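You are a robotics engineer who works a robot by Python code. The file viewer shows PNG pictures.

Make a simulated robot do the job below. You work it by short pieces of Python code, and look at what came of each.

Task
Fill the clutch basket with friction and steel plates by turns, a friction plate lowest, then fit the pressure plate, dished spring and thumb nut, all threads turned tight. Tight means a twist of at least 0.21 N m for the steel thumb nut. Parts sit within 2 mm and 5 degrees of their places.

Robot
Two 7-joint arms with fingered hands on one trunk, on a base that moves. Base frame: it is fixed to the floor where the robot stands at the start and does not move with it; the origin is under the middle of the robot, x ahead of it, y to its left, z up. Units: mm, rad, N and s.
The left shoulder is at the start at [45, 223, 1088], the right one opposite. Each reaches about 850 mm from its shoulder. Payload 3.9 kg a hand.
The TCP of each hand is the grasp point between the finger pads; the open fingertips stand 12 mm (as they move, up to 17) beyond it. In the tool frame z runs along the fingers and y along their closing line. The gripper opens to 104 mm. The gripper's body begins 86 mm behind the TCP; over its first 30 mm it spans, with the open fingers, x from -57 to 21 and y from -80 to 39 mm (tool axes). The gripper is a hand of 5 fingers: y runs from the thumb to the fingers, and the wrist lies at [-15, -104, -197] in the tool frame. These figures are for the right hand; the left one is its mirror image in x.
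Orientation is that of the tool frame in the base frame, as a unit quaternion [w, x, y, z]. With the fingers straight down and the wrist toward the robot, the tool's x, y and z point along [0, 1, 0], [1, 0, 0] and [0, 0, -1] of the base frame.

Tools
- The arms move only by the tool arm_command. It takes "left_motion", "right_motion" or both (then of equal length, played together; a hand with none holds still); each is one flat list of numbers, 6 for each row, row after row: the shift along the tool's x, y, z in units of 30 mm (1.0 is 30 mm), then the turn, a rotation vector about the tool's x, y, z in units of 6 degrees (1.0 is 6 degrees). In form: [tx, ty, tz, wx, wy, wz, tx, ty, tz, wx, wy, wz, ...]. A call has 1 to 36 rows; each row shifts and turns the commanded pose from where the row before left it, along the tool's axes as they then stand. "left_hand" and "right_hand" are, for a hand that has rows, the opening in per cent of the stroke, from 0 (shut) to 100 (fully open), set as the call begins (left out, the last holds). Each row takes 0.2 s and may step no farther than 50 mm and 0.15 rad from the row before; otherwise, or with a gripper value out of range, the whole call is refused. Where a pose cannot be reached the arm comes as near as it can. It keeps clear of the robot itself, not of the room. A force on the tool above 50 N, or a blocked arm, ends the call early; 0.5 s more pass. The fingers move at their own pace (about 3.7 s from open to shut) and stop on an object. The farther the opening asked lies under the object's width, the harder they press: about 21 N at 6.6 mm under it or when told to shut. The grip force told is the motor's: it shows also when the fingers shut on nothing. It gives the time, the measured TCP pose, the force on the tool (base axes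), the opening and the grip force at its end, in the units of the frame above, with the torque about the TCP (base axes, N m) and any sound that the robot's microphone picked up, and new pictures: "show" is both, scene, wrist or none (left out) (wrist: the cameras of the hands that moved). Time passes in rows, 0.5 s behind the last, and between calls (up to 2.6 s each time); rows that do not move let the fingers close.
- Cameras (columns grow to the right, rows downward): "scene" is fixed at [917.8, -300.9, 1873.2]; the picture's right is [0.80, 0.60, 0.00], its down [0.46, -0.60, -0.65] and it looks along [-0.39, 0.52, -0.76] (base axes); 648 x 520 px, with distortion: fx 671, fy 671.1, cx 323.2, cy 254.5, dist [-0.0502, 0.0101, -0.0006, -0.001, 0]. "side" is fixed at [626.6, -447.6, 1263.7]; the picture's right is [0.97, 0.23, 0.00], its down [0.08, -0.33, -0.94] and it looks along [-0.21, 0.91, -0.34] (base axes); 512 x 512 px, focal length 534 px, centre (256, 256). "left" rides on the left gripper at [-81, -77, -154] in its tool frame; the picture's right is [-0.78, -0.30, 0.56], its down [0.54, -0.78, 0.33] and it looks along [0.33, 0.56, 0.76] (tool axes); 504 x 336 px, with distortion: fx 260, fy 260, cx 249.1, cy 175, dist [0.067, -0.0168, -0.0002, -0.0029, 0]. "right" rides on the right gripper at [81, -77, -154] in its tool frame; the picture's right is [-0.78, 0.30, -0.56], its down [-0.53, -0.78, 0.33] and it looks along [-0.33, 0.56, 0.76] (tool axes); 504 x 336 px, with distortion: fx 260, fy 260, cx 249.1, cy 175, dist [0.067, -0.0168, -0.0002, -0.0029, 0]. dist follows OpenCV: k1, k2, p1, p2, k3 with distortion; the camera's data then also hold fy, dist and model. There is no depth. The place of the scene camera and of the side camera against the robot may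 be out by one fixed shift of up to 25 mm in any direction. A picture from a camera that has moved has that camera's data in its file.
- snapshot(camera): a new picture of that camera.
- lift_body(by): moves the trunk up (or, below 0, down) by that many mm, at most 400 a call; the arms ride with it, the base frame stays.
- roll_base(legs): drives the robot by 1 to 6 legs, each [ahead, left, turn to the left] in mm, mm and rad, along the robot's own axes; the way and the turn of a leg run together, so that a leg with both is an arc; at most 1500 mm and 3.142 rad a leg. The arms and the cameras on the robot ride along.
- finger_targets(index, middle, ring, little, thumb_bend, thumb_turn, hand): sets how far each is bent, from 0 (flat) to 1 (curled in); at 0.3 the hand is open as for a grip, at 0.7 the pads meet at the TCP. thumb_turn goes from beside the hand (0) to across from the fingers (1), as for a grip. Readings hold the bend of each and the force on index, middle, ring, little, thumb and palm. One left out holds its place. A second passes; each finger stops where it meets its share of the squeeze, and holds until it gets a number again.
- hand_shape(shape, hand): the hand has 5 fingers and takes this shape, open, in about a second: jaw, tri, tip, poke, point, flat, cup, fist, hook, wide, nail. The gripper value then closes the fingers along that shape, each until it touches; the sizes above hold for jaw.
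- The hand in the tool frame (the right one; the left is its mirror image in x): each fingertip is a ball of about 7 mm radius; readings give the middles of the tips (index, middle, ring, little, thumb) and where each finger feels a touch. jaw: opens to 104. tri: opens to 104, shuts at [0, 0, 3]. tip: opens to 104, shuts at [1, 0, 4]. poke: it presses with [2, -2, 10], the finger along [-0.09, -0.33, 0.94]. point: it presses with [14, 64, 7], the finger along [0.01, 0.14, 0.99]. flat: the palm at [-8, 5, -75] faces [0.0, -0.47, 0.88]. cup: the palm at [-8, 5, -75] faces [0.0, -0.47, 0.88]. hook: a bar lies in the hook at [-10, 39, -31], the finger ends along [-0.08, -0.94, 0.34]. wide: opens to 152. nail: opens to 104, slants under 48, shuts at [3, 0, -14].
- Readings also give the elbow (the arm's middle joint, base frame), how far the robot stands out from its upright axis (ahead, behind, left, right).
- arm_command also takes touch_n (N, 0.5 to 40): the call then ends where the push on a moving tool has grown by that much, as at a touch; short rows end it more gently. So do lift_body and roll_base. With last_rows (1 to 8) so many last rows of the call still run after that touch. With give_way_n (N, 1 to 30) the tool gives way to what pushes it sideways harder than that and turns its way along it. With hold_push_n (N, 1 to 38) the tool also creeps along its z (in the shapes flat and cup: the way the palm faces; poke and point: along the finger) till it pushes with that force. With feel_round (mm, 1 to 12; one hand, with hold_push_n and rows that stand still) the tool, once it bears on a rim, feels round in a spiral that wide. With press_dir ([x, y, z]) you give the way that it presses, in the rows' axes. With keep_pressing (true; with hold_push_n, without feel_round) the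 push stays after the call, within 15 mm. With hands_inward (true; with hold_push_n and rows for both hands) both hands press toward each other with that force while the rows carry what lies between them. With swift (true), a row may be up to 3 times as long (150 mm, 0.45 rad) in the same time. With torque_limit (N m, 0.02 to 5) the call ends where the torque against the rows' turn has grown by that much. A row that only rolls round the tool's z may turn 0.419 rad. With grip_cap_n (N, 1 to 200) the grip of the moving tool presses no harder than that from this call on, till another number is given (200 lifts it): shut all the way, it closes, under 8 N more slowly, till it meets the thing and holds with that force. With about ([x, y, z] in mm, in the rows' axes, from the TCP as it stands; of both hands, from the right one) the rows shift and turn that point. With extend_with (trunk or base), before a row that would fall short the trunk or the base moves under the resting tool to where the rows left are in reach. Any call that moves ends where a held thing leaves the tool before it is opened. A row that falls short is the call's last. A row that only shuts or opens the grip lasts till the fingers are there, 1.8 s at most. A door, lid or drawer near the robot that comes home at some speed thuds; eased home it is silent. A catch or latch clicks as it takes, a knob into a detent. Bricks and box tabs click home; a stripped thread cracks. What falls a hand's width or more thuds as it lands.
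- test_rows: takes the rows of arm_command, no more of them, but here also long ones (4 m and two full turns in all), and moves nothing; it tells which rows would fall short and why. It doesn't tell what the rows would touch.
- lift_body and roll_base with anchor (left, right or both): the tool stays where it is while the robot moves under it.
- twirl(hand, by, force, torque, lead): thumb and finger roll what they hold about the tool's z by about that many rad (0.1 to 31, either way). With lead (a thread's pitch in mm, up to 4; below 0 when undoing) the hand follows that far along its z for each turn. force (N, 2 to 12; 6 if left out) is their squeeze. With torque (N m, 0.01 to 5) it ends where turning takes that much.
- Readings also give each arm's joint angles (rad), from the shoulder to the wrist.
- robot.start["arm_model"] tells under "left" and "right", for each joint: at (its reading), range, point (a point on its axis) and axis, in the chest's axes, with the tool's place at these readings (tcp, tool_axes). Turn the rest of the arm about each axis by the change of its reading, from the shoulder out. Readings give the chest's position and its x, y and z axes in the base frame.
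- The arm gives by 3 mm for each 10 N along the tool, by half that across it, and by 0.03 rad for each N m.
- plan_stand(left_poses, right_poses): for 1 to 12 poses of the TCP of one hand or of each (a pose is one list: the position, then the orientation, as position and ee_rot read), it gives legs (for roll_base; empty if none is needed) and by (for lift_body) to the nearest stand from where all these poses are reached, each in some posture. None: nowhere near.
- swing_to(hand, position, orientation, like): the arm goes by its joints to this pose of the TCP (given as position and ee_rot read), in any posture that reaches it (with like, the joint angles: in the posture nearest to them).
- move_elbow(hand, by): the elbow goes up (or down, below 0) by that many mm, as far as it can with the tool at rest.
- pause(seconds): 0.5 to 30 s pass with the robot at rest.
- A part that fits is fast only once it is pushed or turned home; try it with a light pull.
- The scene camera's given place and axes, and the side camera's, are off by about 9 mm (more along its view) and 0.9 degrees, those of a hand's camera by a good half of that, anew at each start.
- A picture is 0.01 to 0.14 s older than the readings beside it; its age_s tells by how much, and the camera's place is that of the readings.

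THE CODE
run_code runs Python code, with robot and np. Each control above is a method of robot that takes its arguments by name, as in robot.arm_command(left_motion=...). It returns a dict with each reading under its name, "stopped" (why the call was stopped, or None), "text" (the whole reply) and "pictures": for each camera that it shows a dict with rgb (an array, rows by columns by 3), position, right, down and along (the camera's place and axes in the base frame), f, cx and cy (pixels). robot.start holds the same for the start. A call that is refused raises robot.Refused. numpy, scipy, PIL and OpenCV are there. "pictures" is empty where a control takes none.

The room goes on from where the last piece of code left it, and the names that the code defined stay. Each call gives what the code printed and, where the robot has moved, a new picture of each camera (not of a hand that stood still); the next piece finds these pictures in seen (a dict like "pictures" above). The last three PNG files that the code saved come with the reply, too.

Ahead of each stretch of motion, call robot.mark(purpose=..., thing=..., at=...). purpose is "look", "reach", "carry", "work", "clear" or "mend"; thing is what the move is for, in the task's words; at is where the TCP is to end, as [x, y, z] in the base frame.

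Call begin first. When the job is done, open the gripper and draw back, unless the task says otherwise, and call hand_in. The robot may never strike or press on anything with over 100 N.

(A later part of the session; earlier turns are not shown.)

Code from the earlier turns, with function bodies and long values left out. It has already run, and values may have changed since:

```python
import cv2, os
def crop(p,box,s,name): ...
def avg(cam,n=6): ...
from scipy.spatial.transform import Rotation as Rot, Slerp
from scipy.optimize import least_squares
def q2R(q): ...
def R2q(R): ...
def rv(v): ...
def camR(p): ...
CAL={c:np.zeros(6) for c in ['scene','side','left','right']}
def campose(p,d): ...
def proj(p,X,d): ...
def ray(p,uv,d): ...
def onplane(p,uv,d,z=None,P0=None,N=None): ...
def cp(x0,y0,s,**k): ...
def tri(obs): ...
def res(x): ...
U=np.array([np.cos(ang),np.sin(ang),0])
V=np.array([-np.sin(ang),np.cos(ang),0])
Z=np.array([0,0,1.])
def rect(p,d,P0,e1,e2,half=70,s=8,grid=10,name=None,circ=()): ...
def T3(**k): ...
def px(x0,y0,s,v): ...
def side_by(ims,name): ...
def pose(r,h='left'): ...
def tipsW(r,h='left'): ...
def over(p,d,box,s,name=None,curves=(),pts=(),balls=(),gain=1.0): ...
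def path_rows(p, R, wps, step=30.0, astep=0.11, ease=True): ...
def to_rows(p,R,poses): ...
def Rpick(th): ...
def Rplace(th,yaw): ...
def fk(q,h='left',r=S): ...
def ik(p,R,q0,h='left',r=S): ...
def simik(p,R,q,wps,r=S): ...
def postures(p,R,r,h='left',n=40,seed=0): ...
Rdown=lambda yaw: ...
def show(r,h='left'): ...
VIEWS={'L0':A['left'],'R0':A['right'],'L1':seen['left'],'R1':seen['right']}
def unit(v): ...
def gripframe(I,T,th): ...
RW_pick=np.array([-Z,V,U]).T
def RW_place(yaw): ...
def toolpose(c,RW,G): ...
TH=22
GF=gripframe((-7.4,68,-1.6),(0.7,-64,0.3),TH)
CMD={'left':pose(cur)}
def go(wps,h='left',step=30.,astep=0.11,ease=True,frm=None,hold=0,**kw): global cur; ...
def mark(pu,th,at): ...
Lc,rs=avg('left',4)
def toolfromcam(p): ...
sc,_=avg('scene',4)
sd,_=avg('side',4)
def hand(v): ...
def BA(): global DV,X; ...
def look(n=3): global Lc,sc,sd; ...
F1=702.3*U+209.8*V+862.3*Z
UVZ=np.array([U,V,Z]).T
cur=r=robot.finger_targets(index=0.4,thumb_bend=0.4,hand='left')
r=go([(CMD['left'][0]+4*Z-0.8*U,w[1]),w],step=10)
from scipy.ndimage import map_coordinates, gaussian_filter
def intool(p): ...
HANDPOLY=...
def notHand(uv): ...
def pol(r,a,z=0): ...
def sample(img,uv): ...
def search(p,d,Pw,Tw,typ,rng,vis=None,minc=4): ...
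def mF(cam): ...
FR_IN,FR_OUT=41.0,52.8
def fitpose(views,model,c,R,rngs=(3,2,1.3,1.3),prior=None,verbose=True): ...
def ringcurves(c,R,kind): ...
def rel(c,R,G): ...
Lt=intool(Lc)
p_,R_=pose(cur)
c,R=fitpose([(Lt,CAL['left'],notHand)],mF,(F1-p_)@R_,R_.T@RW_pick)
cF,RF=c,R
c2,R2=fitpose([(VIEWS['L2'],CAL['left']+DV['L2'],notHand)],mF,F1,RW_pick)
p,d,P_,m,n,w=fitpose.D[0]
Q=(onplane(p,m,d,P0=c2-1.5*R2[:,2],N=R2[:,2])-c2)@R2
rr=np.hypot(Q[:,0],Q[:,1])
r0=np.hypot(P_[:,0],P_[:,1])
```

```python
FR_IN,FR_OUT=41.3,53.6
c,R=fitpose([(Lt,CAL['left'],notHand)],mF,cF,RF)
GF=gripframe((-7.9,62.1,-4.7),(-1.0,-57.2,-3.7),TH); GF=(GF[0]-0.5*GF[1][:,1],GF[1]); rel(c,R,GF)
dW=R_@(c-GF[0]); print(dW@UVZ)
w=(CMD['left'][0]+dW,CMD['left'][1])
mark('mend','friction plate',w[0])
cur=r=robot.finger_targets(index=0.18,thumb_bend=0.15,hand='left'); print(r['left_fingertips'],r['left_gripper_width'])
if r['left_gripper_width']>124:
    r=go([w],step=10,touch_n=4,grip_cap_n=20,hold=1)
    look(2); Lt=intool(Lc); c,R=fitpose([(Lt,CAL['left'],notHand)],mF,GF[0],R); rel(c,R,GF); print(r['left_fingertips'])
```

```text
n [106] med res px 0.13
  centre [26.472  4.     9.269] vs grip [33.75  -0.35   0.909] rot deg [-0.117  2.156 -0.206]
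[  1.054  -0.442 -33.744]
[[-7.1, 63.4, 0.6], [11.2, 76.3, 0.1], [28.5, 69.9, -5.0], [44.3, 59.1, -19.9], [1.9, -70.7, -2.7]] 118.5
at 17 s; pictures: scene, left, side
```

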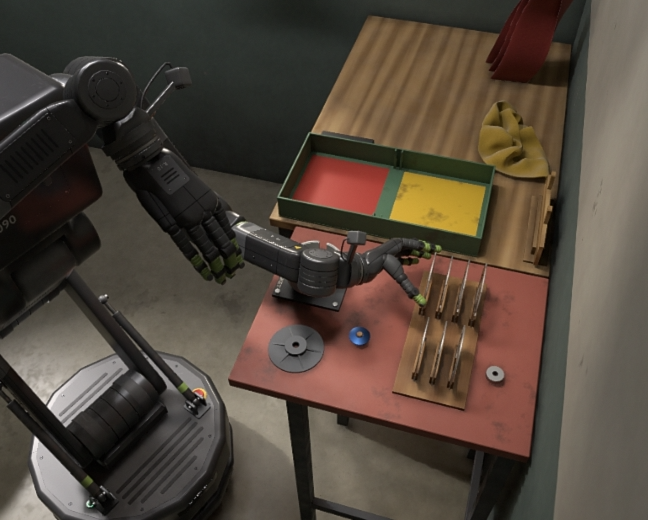

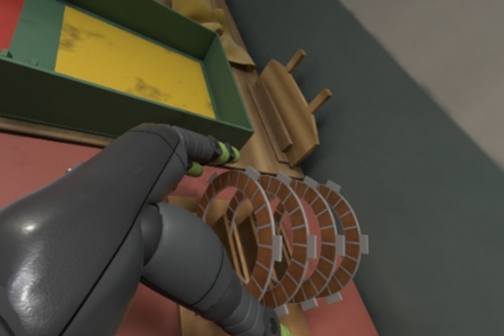

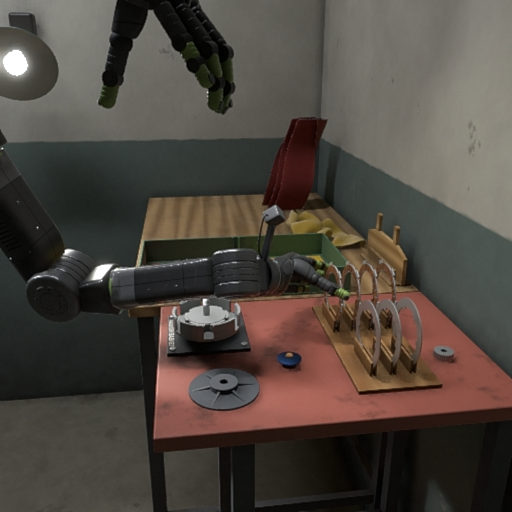

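```python
show(r)
cur=r=robot.finger_targets(index=0.18,hand='left'); show(r)
```

```text
t 16.5 stop None
  position [580.1, 446.0, 891.0]
  ee_rot [0.554, -0.173, 0.81, 0.082]
  wrist_force [0.3, -0.1, 0.3]
  ft_torque [0.0, -0.01, 0.02]
  gripper_width 118.5
  finger_force 0.1
  bend [0.26, 0.2, 0.22, 0.28, 0.18, 0.98]
  finger forces [0.1, 0.1, 0.0, 0.1, 0.0, 0.0]
  fingertips [[-7.1, 63.4, 0.6], [11.2, 76.3, 0.1], [28.5, 69.9, -5.0], [44.3, 59.1, -19.9], [1.9, -70.7, -2.7]]
  joint angles [0.363, 0.195, -0.051, 1.47, -0.892, -1.204, 2.546]
  elbow [141.6, 285.0, 906.4]
  * left_mean force [-0.21, 0.25, 0.17]
  * right_mean force [0.06, -0.23, 0.09]
t 17.9 stop None
  position [580.1, 446.0, 891.0]
  ee_rot [0.554, -0.172, 0.81, 0.082]
  wrist_force [0.5, -0.1, 1.0]
  ft_torque [-0.03, 0.02, -0.01]
  gripper_width 125.7
  finger_force 0.1
  bend [0.22, 0.2, 0.22, 0.28, 0.18, 0.98]
  finger forces [0.0, 0.0, 0.0, 0.0, 0.0, 0.0]
  fingertips [[-7.3, 69.0, -2.3], [11.2, 76.3, 0.1], [28.5, 69.9, -5.0], [44.3, 59.1, -19.9], [2.3, -71.2, -2.9]]
  joint angles [0.363, 0.195, -0.051, 1.47, -0.892, -1.204, 2.546]
  elbow [141.6, 285.0, 906.4]
  * left_mean force [-0.02, -0.1, 0.07]
  * right_mean force [-0.21, -0.16, 0.13]
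at 18 s; pictures: scene, left, side
```

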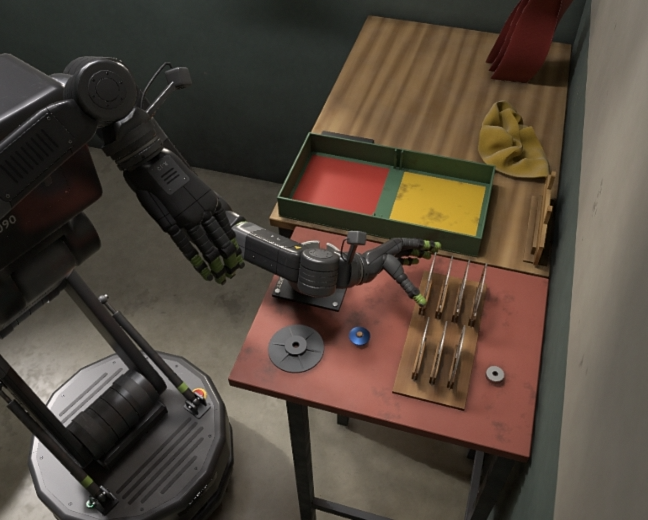

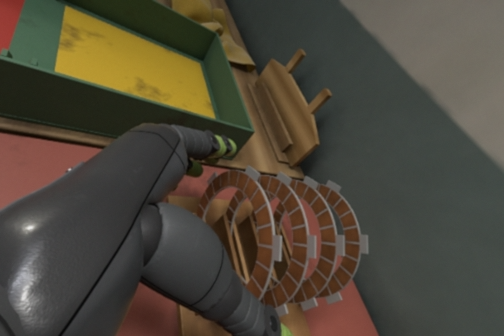

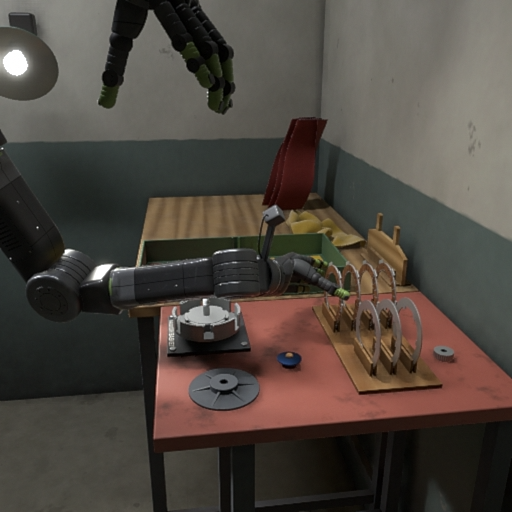

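```python
cur=r=robot.pause(seconds=0.5); show(r)
```

```text
t 18.4 stop None
  position [580.1, 446.0, 891.0]
  ee_rot [0.554, -0.172, 0.81, 0.082]
  wrist_force [-0.1, -0.7, -0.3]
  ft_torque [0.03, -0.01, -0.03]
  gripper_width 126.7
  finger_force 0.0
  bend [0.21, 0.2, 0.22, 0.28, 0.18, 0.98]
  finger forces [0.0, 0.1, 0.0, 0.0, 0.1, 0.0]
  fingertips [[-8.1, 71.7, -3.0], [11.2, 76.3, 0.1], [28.5, 69.9, -5.0], [44.3, 59.1, -19.9], [2.3, -71.2, -2.9]]
  joint angles [0.363, 0.195, -0.051, 1.47, -0.892, -1.204, 2.546]
  elbow [141.6, 285.0, 906.4]
  * left_mean force [0.28, -0.22, -0.05]
  * right_mean force [-0.39, 0.53, 0.22]
at 18 s; pictures: scene, side
```

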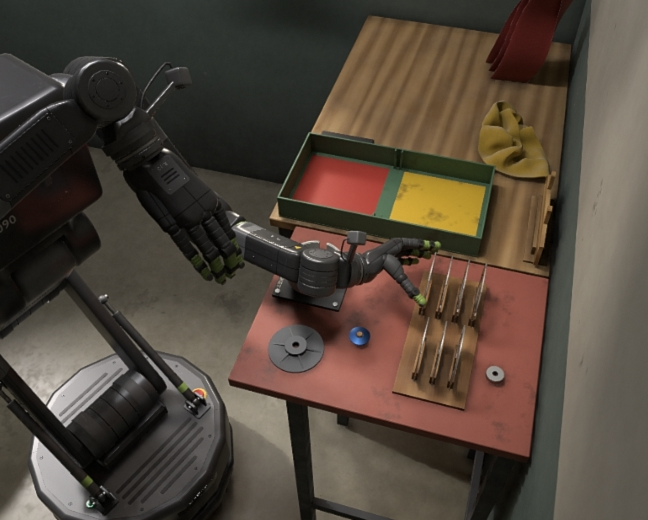

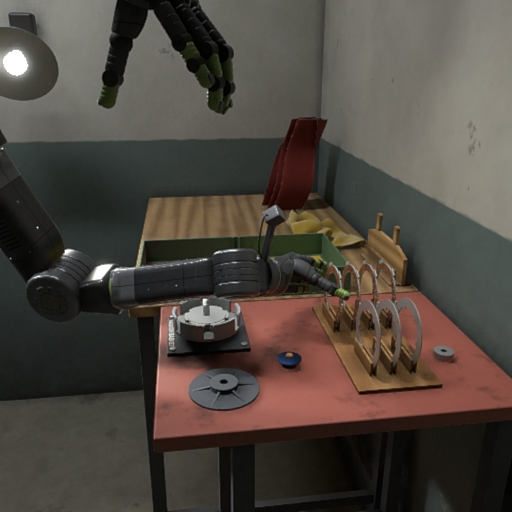

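```python
r=go([w],step=10,touch_n=4,grip_cap_n=20,hold=1)
look(2); Lt=intool(Lc); c,R=fitpose([(Lt,CAL['left'],notHand)],mF,GF[0],R); rel(c,R,GF); print(r['left_fingertips'])
if not r['stopped'] and np.abs((c-GF[0])@GF[1]).max()<2:
    cur=r=robot.finger_targets(index=0.4,thumb_bend=0.4,hand='left'); show(r)
    cur=r=robot.pause(seconds=0.6); show(r)
    look(2); Lt=intool(Lc); c,R=fitpose([(Lt,CAL['left'],notHand)],mF,c,R); rel(c,R,GF)
```

```text
t 20.4 stop None pos [581.2 445.1 857.8] err [ 0.057 -0.468  0.344] deg [-0.01  0.06 -0.02] F [-0.6, 0.1, -0.2] elbow [140.6, 281.1, 903.2]
  * left joints allow a turn about the tool's z of [4.014, -3.84]
  n [131] med res px 0.11
  centre [-4.059  2.529 -4.546] vs grip [ 0.237  0.059 -0.469] rot deg [-0.002  2.378 -0.163]
[[-8.0, 73.6, -5.2], [11.2, 76.3, 0.1], [28.5, 69.9, -5.0], [44.3, 59.1, -19.9], [2.3, -71.2, -2.9]]
t 21.2 stop None
  position [579.8, 445.7, 858.8]
  ee_rot [0.554, -0.175, 0.81, 0.084]
  wrist_force [-3.2, -1.0, 0.4]
  ft_torque [0.07, 0.0, 0.18]
  gripper_width 116.5
  finger_force 8.2
  bend [0.23, 0.2, 0.22, 0.28, 0.06, 0.98]
  finger forces [8.6, 0.0, 0.0, 0.0, 7.6, 0.0]
  fingertips [[-6.8, 68.0, -1.1], [11.2, 76.3, 0.1], [28.5, 69.9, -5.0], [44.3, 59.1, -19.9], [2.0, -64.1, -0.8]]
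  joint angles [0.353, 0.185, -0.056, 1.375, -0.941, -1.154, 2.642]
  elbow [142.1, 279.0, 906.1]
  * left_mean force [-1.59, -0.6, 0.23]
  * left_touch [[-6.5, 61.2, -3.1], None, None, None, [0.4, -58.1, -3.8]]
  * right_mean force [0.23, -0.13, 0.03]
t 21.8 stop None
  position [579.6, 445.8, 858.8]
  ee_rot [0.554, -0.176, 0.809, 0.084]
  wrist_force [-3.3, -1.3, -0.4]
  ft_torque [0.06, -0.01, 0.16]
  gripper_width 116.5
  finger_force 8.3
  bend [0.23, 0.2, 0.22, 0.28, 0.06, 0.98]
  finger forces [8.5, 0.1, 0.1, 0.1, 7.6, 0.0]
  fingertips [[-6.9, 66.8, -0.9], [11.2, 76.3, 0.1], [28.5, 69.9, -5.0], [44.3, 59.1, -19.9], [2.0, -64.1, -0.8]]
  joint angles [0.353, 0.183, -0.056, 1.374, -0.942, -1.154, 2.644]
  elbow [142.1, 279.0, 906.1]
  * left_mean force [-3.32, -0.89, 0.07]
  * left_touch [[-7.7, 60.5, -2.8], None, None, None, [0.1, -58.2, -2.8]]
  * right_mean force [-0.14, 0.03, 0.35]
  n [132] med res px 0.14
  centre [-4.483  0.649 -2.51 ] vs grip [ 0.5   -1.81   1.605] rot deg [0.382 2.715 0.017]
at 22 s; pictures: scene, left, side
```

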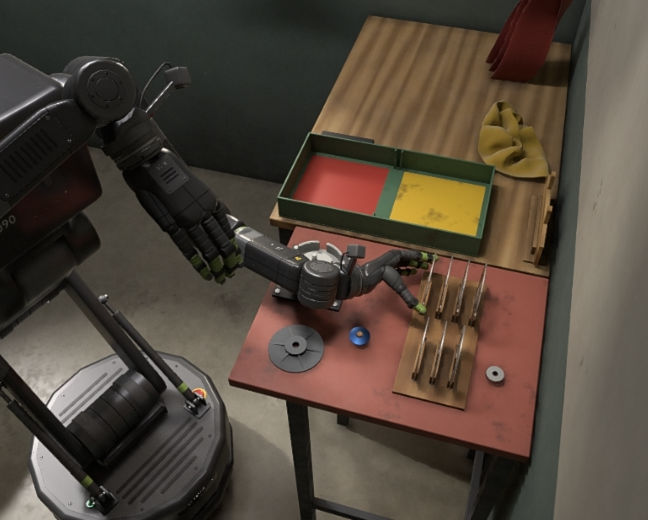

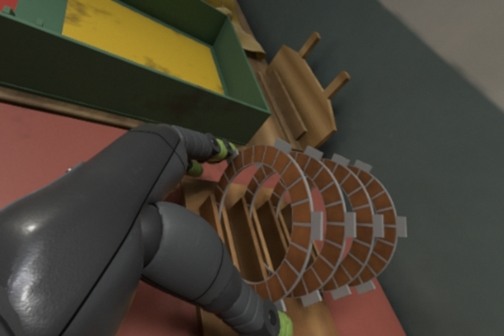

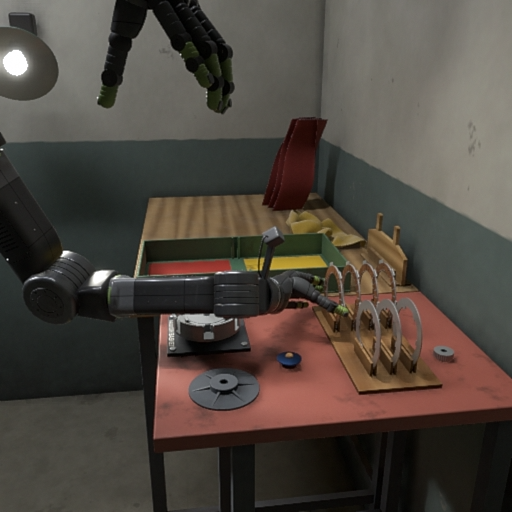

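```python
mark('carry','friction plate',CMD['left'][0]+42*Z)
r=go([(CMD['left'][0]-2.3*U,CMD['left'][1])],hold=3); print(r['left_finger forces'],r['left_ft_torque'])
look(2); Lt=intool(Lc); c,R=fitpose([(Lt,CAL['left'],notHand)],mF,c,R); rel(c,R,GF)
if abs(np.array(r['left_mean force'])@U)<0.7:
    r=go([(CMD['left'][0]+4*Z,CMD['left'][1])],step=2,hold=3); print(r['left_finger forces'],r['left_ft_torque'])
    look(2); Lt=intool(Lc); c,R=fitpose([(Lt,CAL['left'],notHand)],mF,c,R); rel(c,R,GF)
```

```text
t 22.7 stop None pos [578.3 444.2 858.2] err [-0.698 -0.538  0.744] deg [-0.03  0.1   0.42] F [-3.03, 0.12, 0.63] elbow [139.0, 279.7, 903.7]
  * left_touch [[-6.4, 60.7, 0.7], None, None, None, [0.2, -58.0, -0.5]]
  * left joints allow a turn about the tool's z of [4.014, -3.84]
[7.3, 0.0, 0.1, 0.0, 6.1, 0.0] [0.04, 0.02, 0.16]
  n [139] med res px 0.13
  centre [-5.678  0.678 -0.175] vs grip [ 0.268 -1.732  4.216] rot deg [0.468 2.56  0.034]
at 23 s; pictures: scene, side
```

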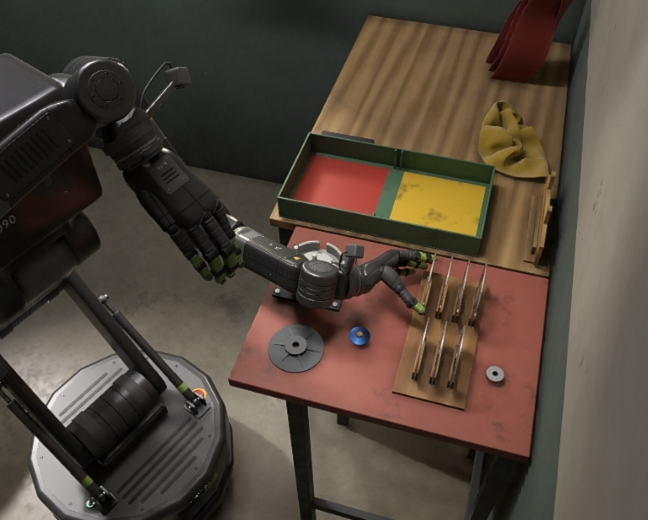

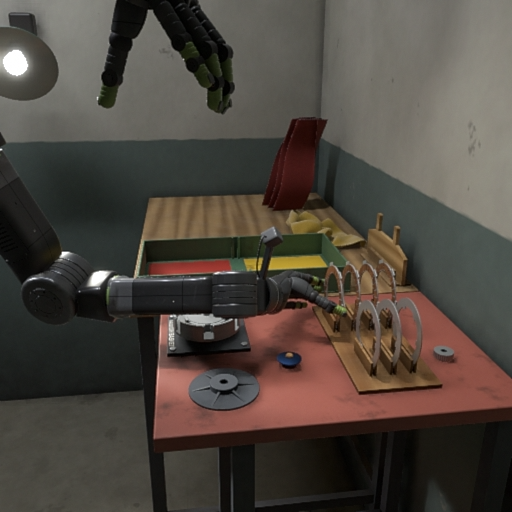

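```python
show(r); look(4); Lt=intool(Lc)
tt=np.array(r['left_fingertips'])
side_by([over(Lt,CAL['left'],(185,115,265,195),10,curves=ringcurves(c,R,'F'),balls=tt[[0]],pts=[r['left_touch'][0]],gain=1.6),over(Lt,CAL['left'],(235,256,315,336),10,curves=ringcurves(c,R,'F'),balls=tt[[4]],pts=[r['left_touch'][4]],gain=1.6)],'a.png')
side_by([over(sc,CAL['scene'],(390,230,470,330),10,balls=tipsW(cur)[[0,4]],gain=1.5),over(sd,CAL['side'],(290,250,370,350),10,balls=tipsW(cur)[[0,4]],gain=1.6)],'c.png')
```

```text
t 22.7 stop None
  position [578.3, 444.2, 858.2]
  ee_rot [0.554, -0.176, 0.809, 0.084]
  wrist_force [-2.5, 0.3, 0.3]
  ft_torque [0.04, 0.02, 0.16]
  gripper_width 114.7
  finger_force 6.2
  bend [0.24, 0.2, 0.22, 0.28, 0.07, 0.98]
  finger forces [7.3, 0.0, 0.1, 0.0, 6.1, 0.0]
  fingertips [[-6.9, 65.6, 0.1], [11.2, 76.3, 0.1], [28.5, 69.9, -5.0], [44.3, 59.1, -19.9], [1.5, -62.6, 0.3]]
  joint angles [0.346, 0.182, -0.056, 1.386, -0.942, -1.159, 2.641]
  elbow [139.0, 279.7, 903.7]
  * left_mean force [-3.03, 0.12, 0.63]
  * left_touch [[-6.4, 60.7, 0.7], None, None, None, [0.2, -58.0, -0.5]]
  * right_mean force [-0.16, -0.41, -0.05]
  * left joints allow a turn about the tool's z of [4.014, -3.84]
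at 23 s; pictures: a.png, c.png
```

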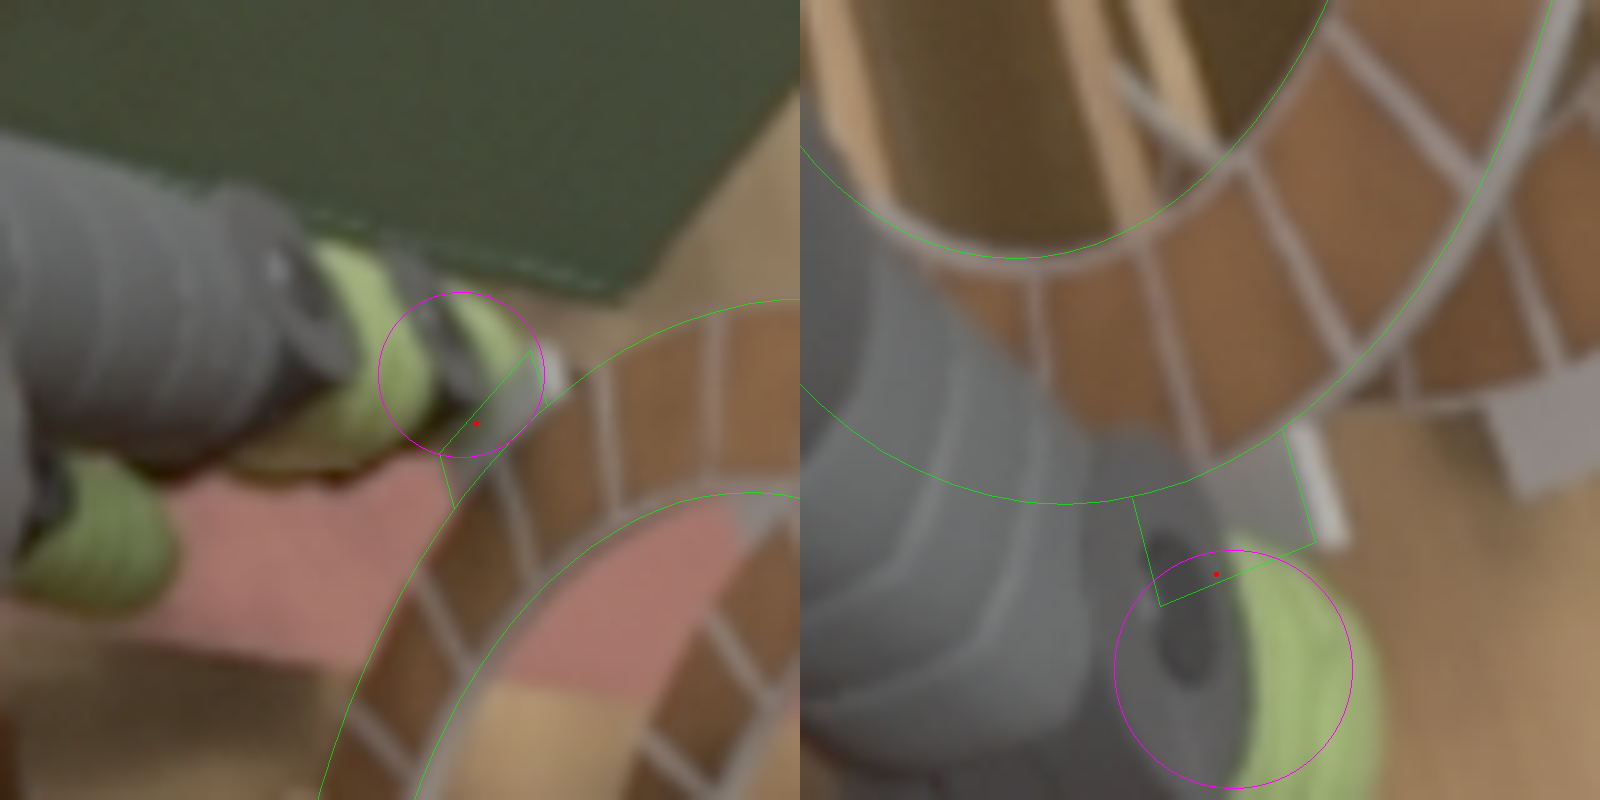

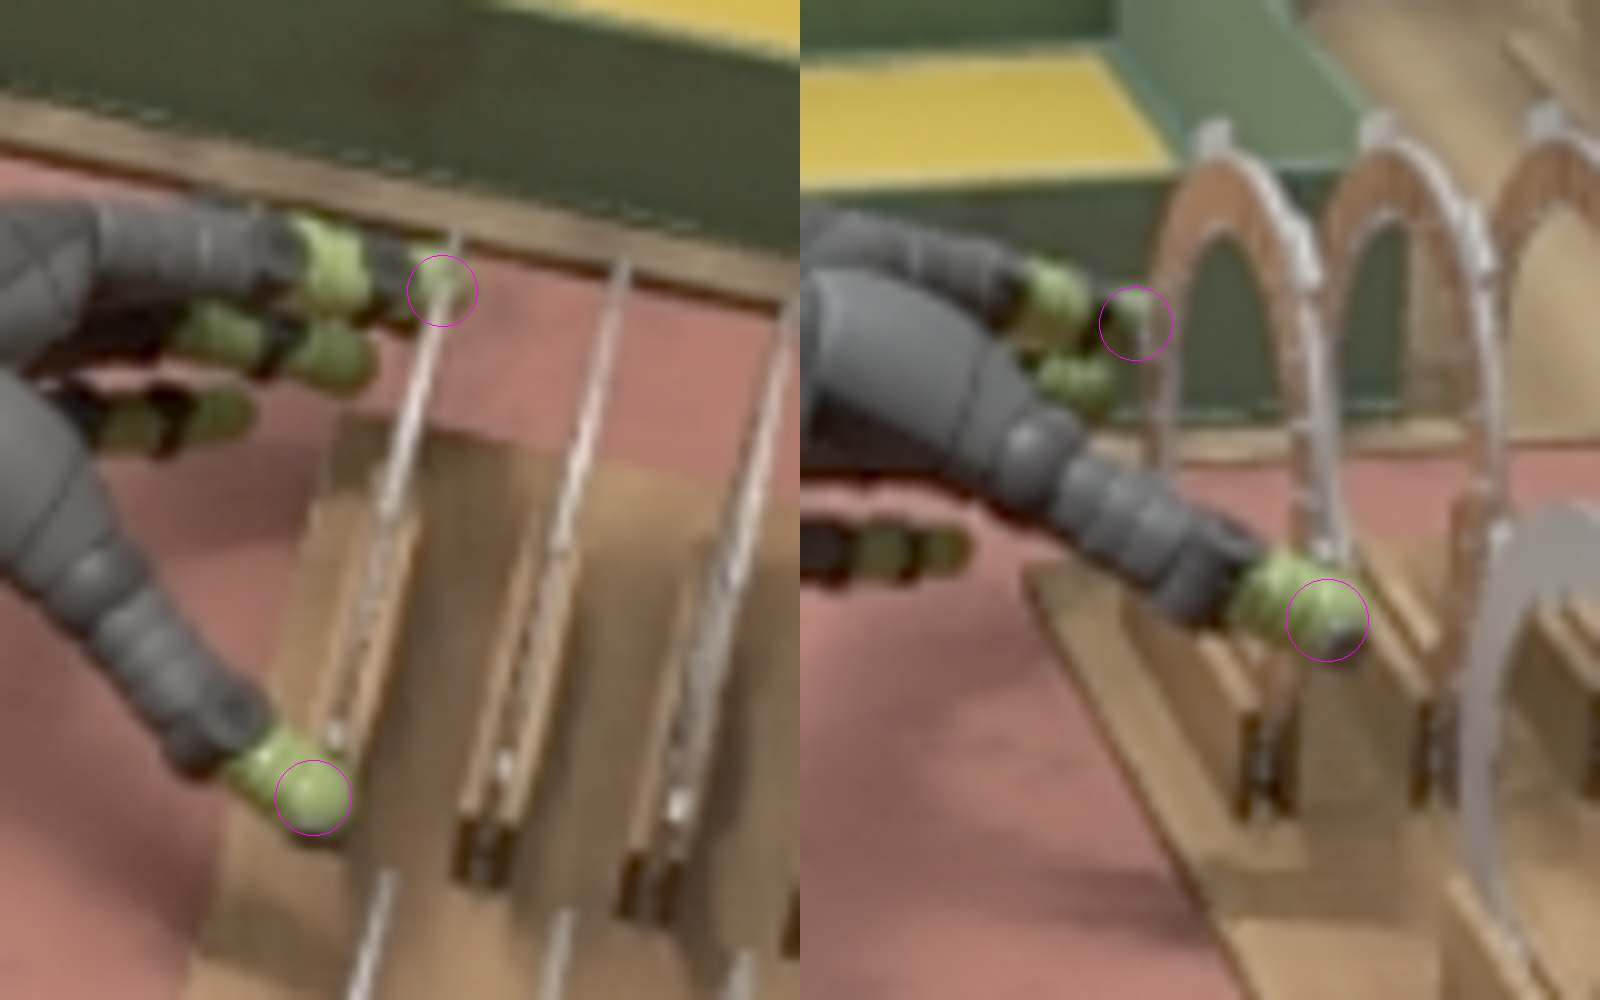

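```python
mark('mend','friction plate',CMD['left'][0]+3*U)
cur=r=robot.hand_shape(shape='wide',hand='left'); show(r)
r=go([(CMD['left'][0]+3*U,CMD['left'][1])],hold=4,left_hand=84,grip_cap_n=4); show(r)
look(3); Lt=intool(Lc); c,R=fitpose([(Lt,CAL['left'],notHand)],mF,GF[0],R); rel(c,R,GF)
side_by([over(sc,CAL['scene'],(390,230,470,330),10,balls=tipsW(cur)[[0,4]],gain=1.5),over(sd,CAL['side'],(290,250,370,350),10,balls=tipsW(cur)[[0,4]],gain=1.6)],'c.png')
```

```text
t 23.6 stop None
  position [579.3, 443.4, 857.5]
  ee_rot [0.554, -0.173, 0.81, 0.081]
  wrist_force [-1.2, 0.6, 0.1]
  ft_torque [0.01, -0.01, 0.03]
  gripper_width 149.1
  finger_force 0.2
  bend [0.15, 0.16, 0.14, 0.03, 0.0, 1.0]
  finger forces [0.1, 0.0, 0.0, 0.1, 0.0, 0.1]
  fingertips [[-6.0, 82.3, -14.2], [11.0, 82.8, -12.9], [28.4, 81.7, -14.9], [45.2, 75.0, -35.2], [-0.1, -82.3, -13.9]]
  joint angles [0.346, 0.183, -0.056, 1.386, -0.939, -1.152, 2.639]
  elbow [139.1, 282.5, 906.1]
t 25.2 stop None pos [581.3 446.3 858.1] err [-0.496  0.48   0.644] deg [-0.03  0.16 -0.01] F [-0.16, 0.1, -0.25] elbow [141.8, 280.8, 905.3]
  * left joints allow a turn about the tool's z of [4.014, -3.84]
t 25.2 stop None
  position [581.3, 446.3, 858.1]
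  ee_rot [0.554, -0.173, 0.81, 0.082]
  wrist_force [-0.4, 0.7, 1.2]
  ft_torque [0.04, 0.03, 0.0]
  gripper_width 127.8
  finger_force 0.0
  bend [0.24, 0.24, 0.22, 0.14, 0.0, 1.0]
  finger forces [0.1, 0.1, 0.0, 0.1, 0.0, 0.1]
  fingertips [[-6.4, 69.6, -4.4], [11.2, 70.3, -2.5], [28.3, 71.1, -6.9], [43.4, 68.0, -26.9], [0.2, -70.7, -4.2]]
  joint angles [0.356, 0.185, -0.056, 1.37, -0.939, -1.147, 2.642]
  elbow [141.8, 280.8, 905.3]
  * left_mean force [-0.16, 0.1, -0.25]
  * right_mean force [-0.12, -0.01, -0.1]
  * left joints allow a turn about the tool's z of [4.014, -3.84]
  n [129] med res px 0.14
  centre [-3.627  1.554 -5.062] vs grip [ 0.389 -0.934 -1.094] rot deg [ 0.022  2.351 -0.172]
at 25 s; pictures: scene, left, side, c.png
```

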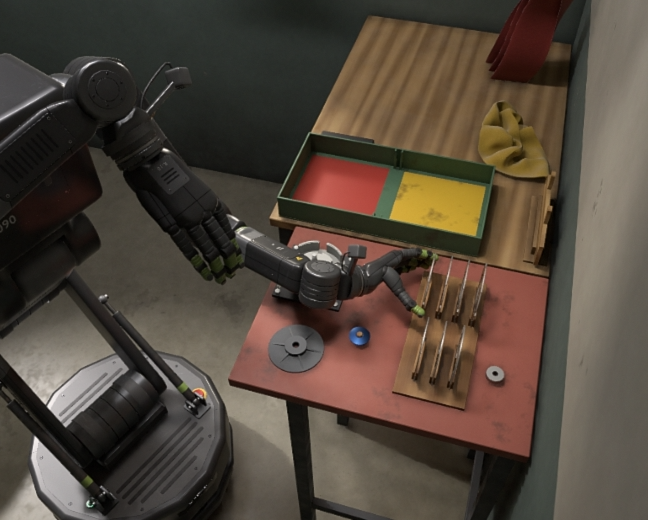

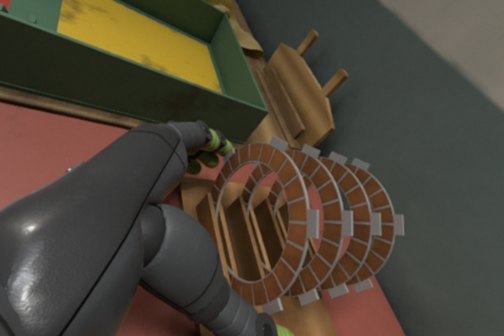

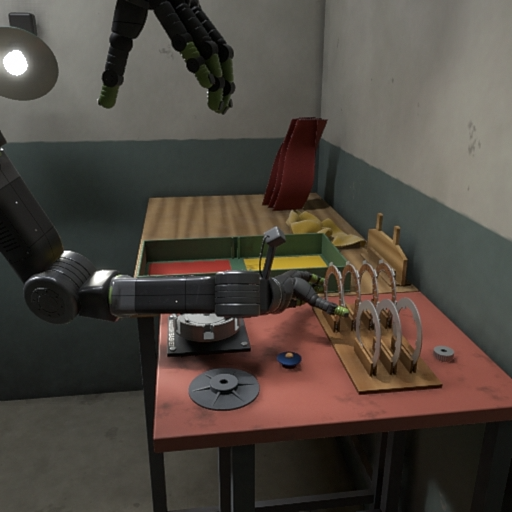

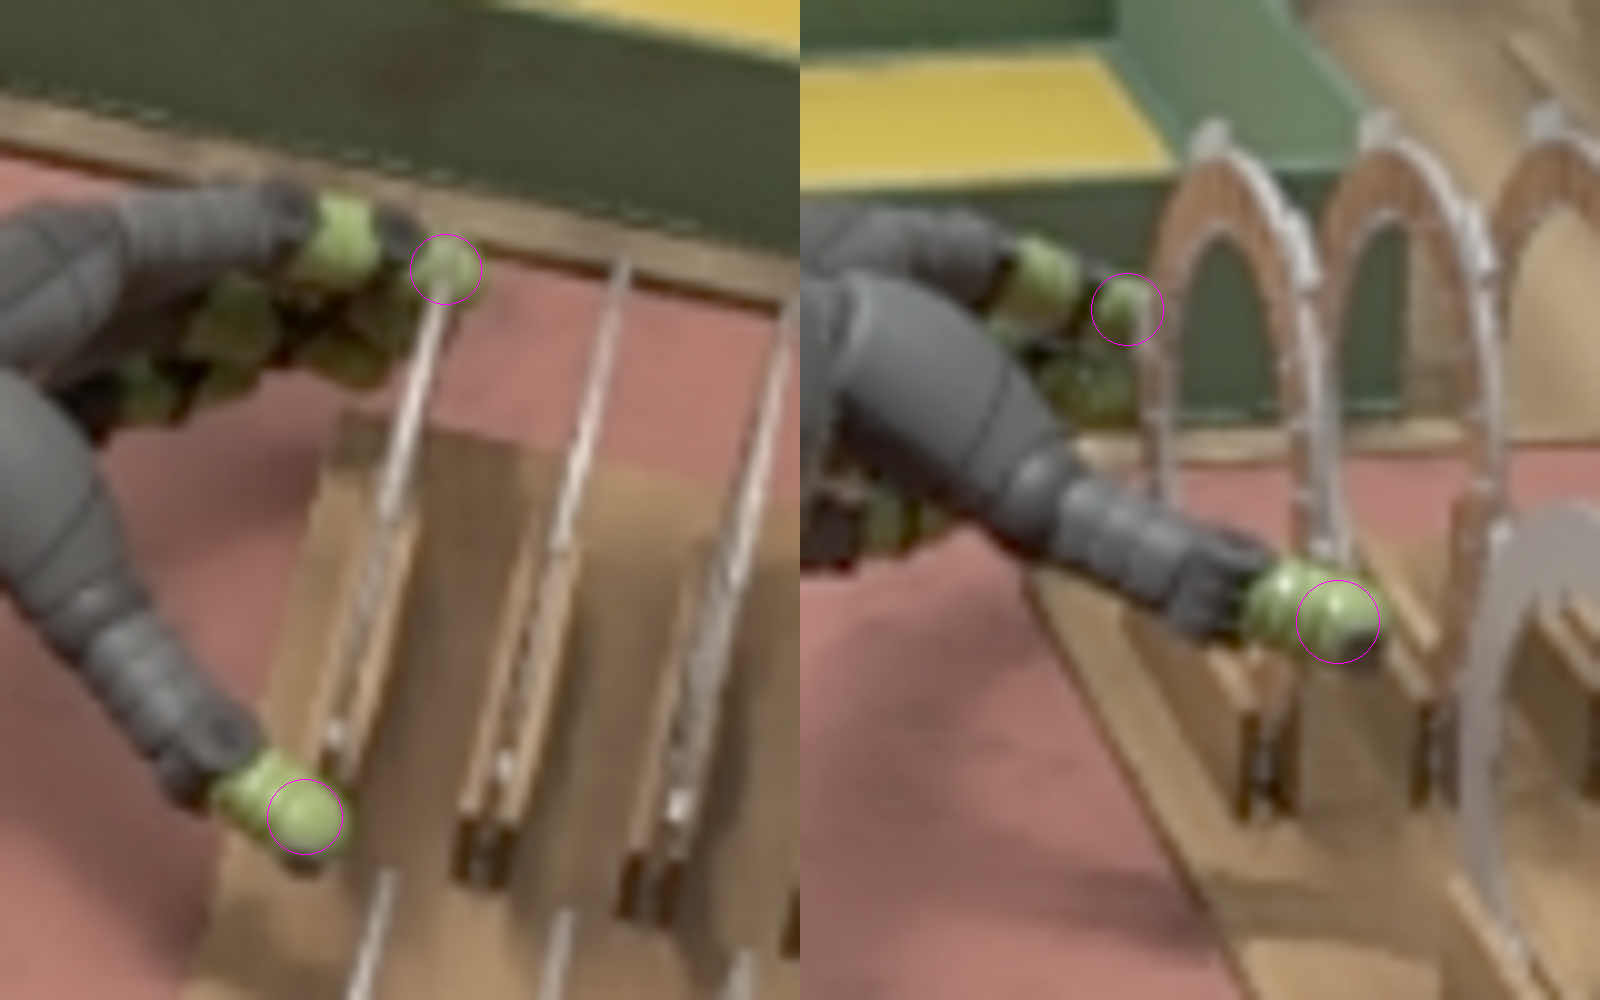

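```python
def inhand(model=None,G=None,c0=None,R0=None,n=2):
    global Lt,Lc,c,R
    Lc,_=avg('left',n); Lt=intool(Lc); c,R=fitpose([(Lt,CAL['left'],notHand)],model or mF,c if c0 is None else c0,R if R0 is None else R0); rel(c,R,G or GF)
def fing(r): print('  w',r['left_gripper_width'],'ff',r['left_finger forces'],'tips',[r['left_fingertips'][i] for i in (0,1,4)],'touch',r.get('left_touch'),'tq',r['left_ft_torque'])
r=go([(CMD['left'][0]+1.5*U-0.8*V,CMD['left'][1])],hold=6,left_hand=74,grip_cap_n=6); fing(r); inhand()
r=go([(CMD['left'][0]-2.2*U,CMD['left'][1])],hold=3); fing(r); inhand()
```

```text
t 26.7 stop None pos [584.  445.3 857.4] err [ 0.517 -0.315 -0.056] deg [-0.03  0.16 -0.01] F [-0.09, -0.43, 0.08] elbow [141.3, 280.7, 906.0]
  * left_touch [[-5.5, 62.5, -6.8], None, None, None, [-1.0, -55.6, -5.4]]
  * left joints allow a turn about the tool's z of [4.014, -3.84]
  w 117.0 ff [4.5, 0.0, 0.1, 0.0, 6.0, 0.1] tips [[-5.7, 69.5, -2.7], [11.0, 61.7, 1.2], [0.1, -62.3, -1.3]] touch [[-5.5, 62.5, -6.8], None, None, None, [-1.0, -55.6, -5.4]] tq [-0.03, -0.02, -0.01]
  n [122] med res px 0.14
  centre [-3.845  2.43  -6.46 ] vs grip [-0.287 -0.036 -2.322] rot deg [ 0.062  2.5   -0.097]
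t 27.9 stop None pos [581.6 445.7 858.2] err [0.168 0.878 0.744] deg [-0.03  0.16 -0.01] F [-0.07, 0.02, -0.09] elbow [139.9, 282.2, 905.8]
  * left_touch [[-7.3, 63.3, -6.7], None, None, None, [0.4, -56.3, -6.9]]
  * left joints allow a turn about the tool's z of [4.014, -3.84]
  w 117.3 ff [5.2, 0.1, 0.0, 0.0, 5.1, 0.0] tips [[-6.5, 68.9, -3.0], [11.0, 61.7, 1.2], [0.1, -62.3, -1.3]] touch [[-7.3, 63.3, -6.7], None, None, None, [0.4, -56.3, -6.9]] tq [0.0, -0.01, 0.02]
  n [130] med res px 0.15
  centre [-4.181  2.391 -5.647] vs grip [-0.295 -0.063 -1.442] rot deg [0.657 0.916 0.19 ]
at 28 s; pictures: scene, left, side
```

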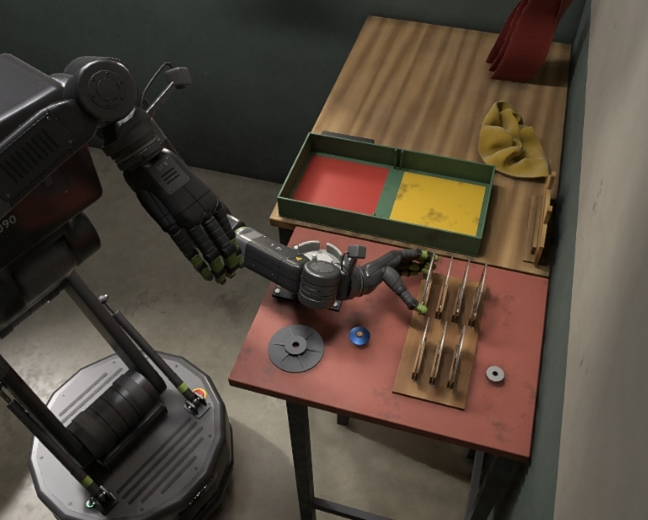

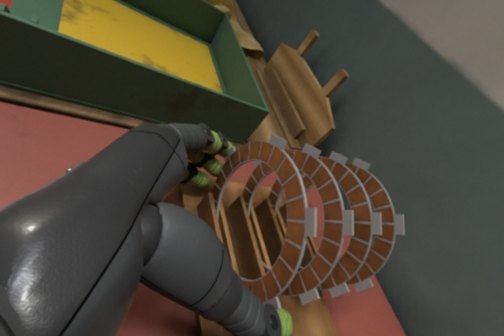

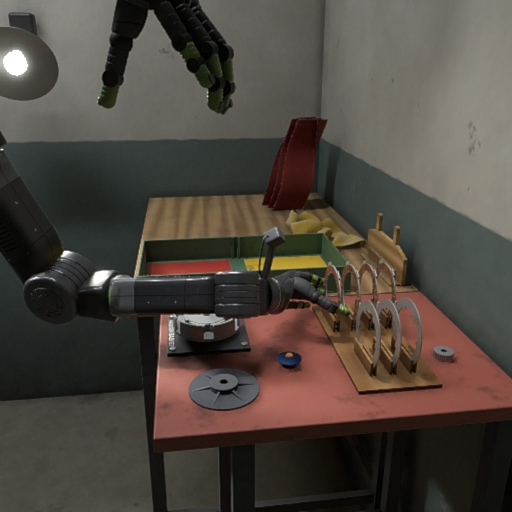

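```python
mark('carry','friction plate',CMD['left'][0]+36*Z)
r=go([(CMD['left'][0]+15*Z,CMD['left'][1])],step=5); fing(r); inhand(n=1)
if not r['stopped'] and np.linalg.norm(c-[-4.2,2.4,-5.6])<1.2:
    r=go([(CMD['left'][0]+21*Z,CMD['left'][1])],step=8); fing(r); inhand()
```

```text
t 29.3 stop None pos [580.4 445.  871.6] err [-1.032  0.178 -0.856] deg [-0.03  0.16 -0.01] F [0.6, 0.1, -0.5] elbow [142.8, 281.1, 905.2]
  * left_touch [[-6.3, 62.2, -6.0], None, None, None, [0.6, -56.1, -5.8]]
  * left joints allow a turn about the tool's z of [3.84, -3.84]
  w 117.7 ff [5.1, 0.0, 0.1, 0.1, 5.1, 0.0] tips [[-6.5, 68.9, -3.0], [11.0, 61.7, 1.2], [0.1, -62.3, -1.3]] touch [[-6.3, 62.2, -6.0], None, None, None, [0.6, -56.1, -5.8]] tq [0.02, 0.0, -0.01]
  n [136] med res px 0.15
  centre [-4.219  2.258 -5.676] vs grip [-0.349 -0.193 -1.452] rot deg [ 0.802 -0.559  0.195]
t 30.5 stop stopped in row 5 (left hand): the held thing left the tool; the commanded pose is now the measured one pos [580.9 444.2 892. ] err [-0.532 -0.622 -1.456] deg [-0.03  0.16 -0.01] F [-0.8, 0.5, 0.4] elbow [142.5, 283.3, 908.2]
  * left joints allow a turn about the tool's z of [3.84, -3.84]
  * stopped in row 5 (left hand) the held thing left the tool; the commanded pose is now the measured one
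  w 111.4 ff [0.0, 0.1, 0.0, 0.1, 0.1, 0.0] tips [[-5.5, 63.7, -0.7], [10.7, 62.8, 0.8], [0.3, -63.8, -0.4]] touch None tq [0.01, 0.04, -0.03]
  n [49] med res px 0.35
  centre [-5.036 -0.103 -9.123] vs grip [-2.528 -2.474 -4.311] rot deg [ 2.827  0.151 -0.383]
at 31 s; pictures: scene, left, side
```

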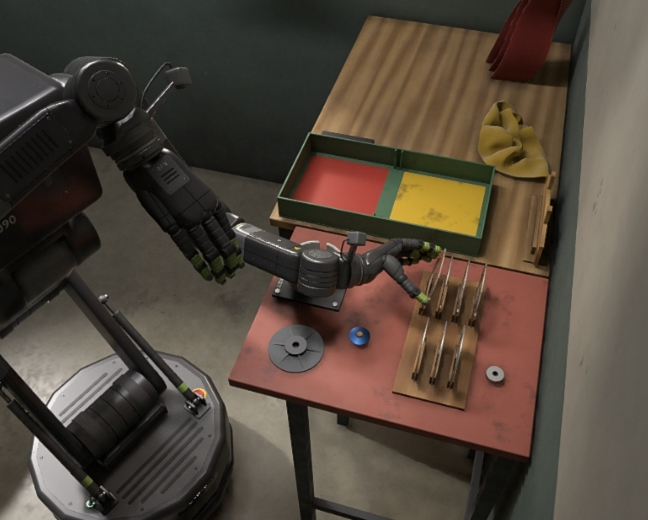

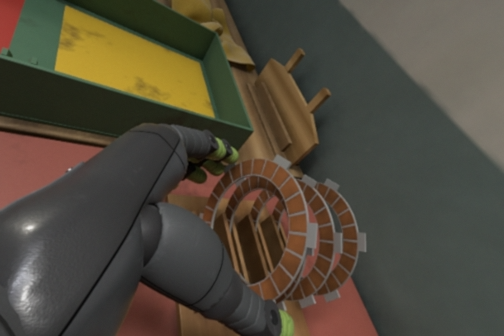

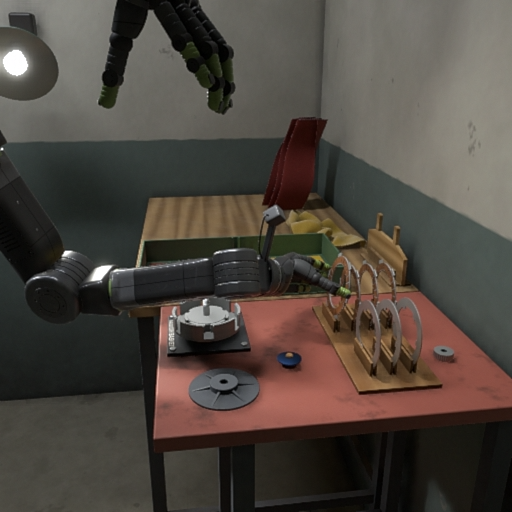

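```python
look(4); Lt=intool(Lc)
side_by([over(sc,CAL['scene'],(390,220,480,330),10,gain=1.5),over(sd,CAL['side'],(290,235,380,345),10,gain=1.6)],'c.png')
best=[]
for dz in (10,15,20,25):
  for du in (0,6,12):
    for tl in (3,10):
        c_,R_=fitpose([(Lt,CAL['left'],notHand)],mF,GF[0]+GF[1]@np.array([dz,0,du]),GF[1]@rv([0,np.radians(tl),0]),rngs=(5,3,2,1.3),verbose=False)
        p,d,P_,m,n,w_=fitpose.D[0]; e=((proj(p,c_+P_@R_.T,d)-m)*n).sum(1); best.append(((abs(e)<.4).sum(),c_,R_))
best.sort(key=lambda b:-b[0])
for b in best[:3]: print(b[0]); rel(b[1],b[2],GF)
c,R=best[0][1:]
over(Lt,CAL['left'],(170,120,380,336),6,'a.png',curves=ringcurves(c,R,'F'),gain=1.4)
```

```text
132
  centre [ 7.492  4.234 10.219] vs grip [16.548  0.971  8.883] rot deg [ 0.11  11.58   0.643]
132
  centre [ 7.483  4.235 10.209] vs grip [16.537  0.973  8.877] rot deg [ 0.11  11.567  0.656]
131
  centre [ 7.496  4.239 10.232] vs grip [16.557  0.975  8.894] rot deg [ 0.105 11.574  0.643]
at 31 s; pictures: c.png, a.png
```

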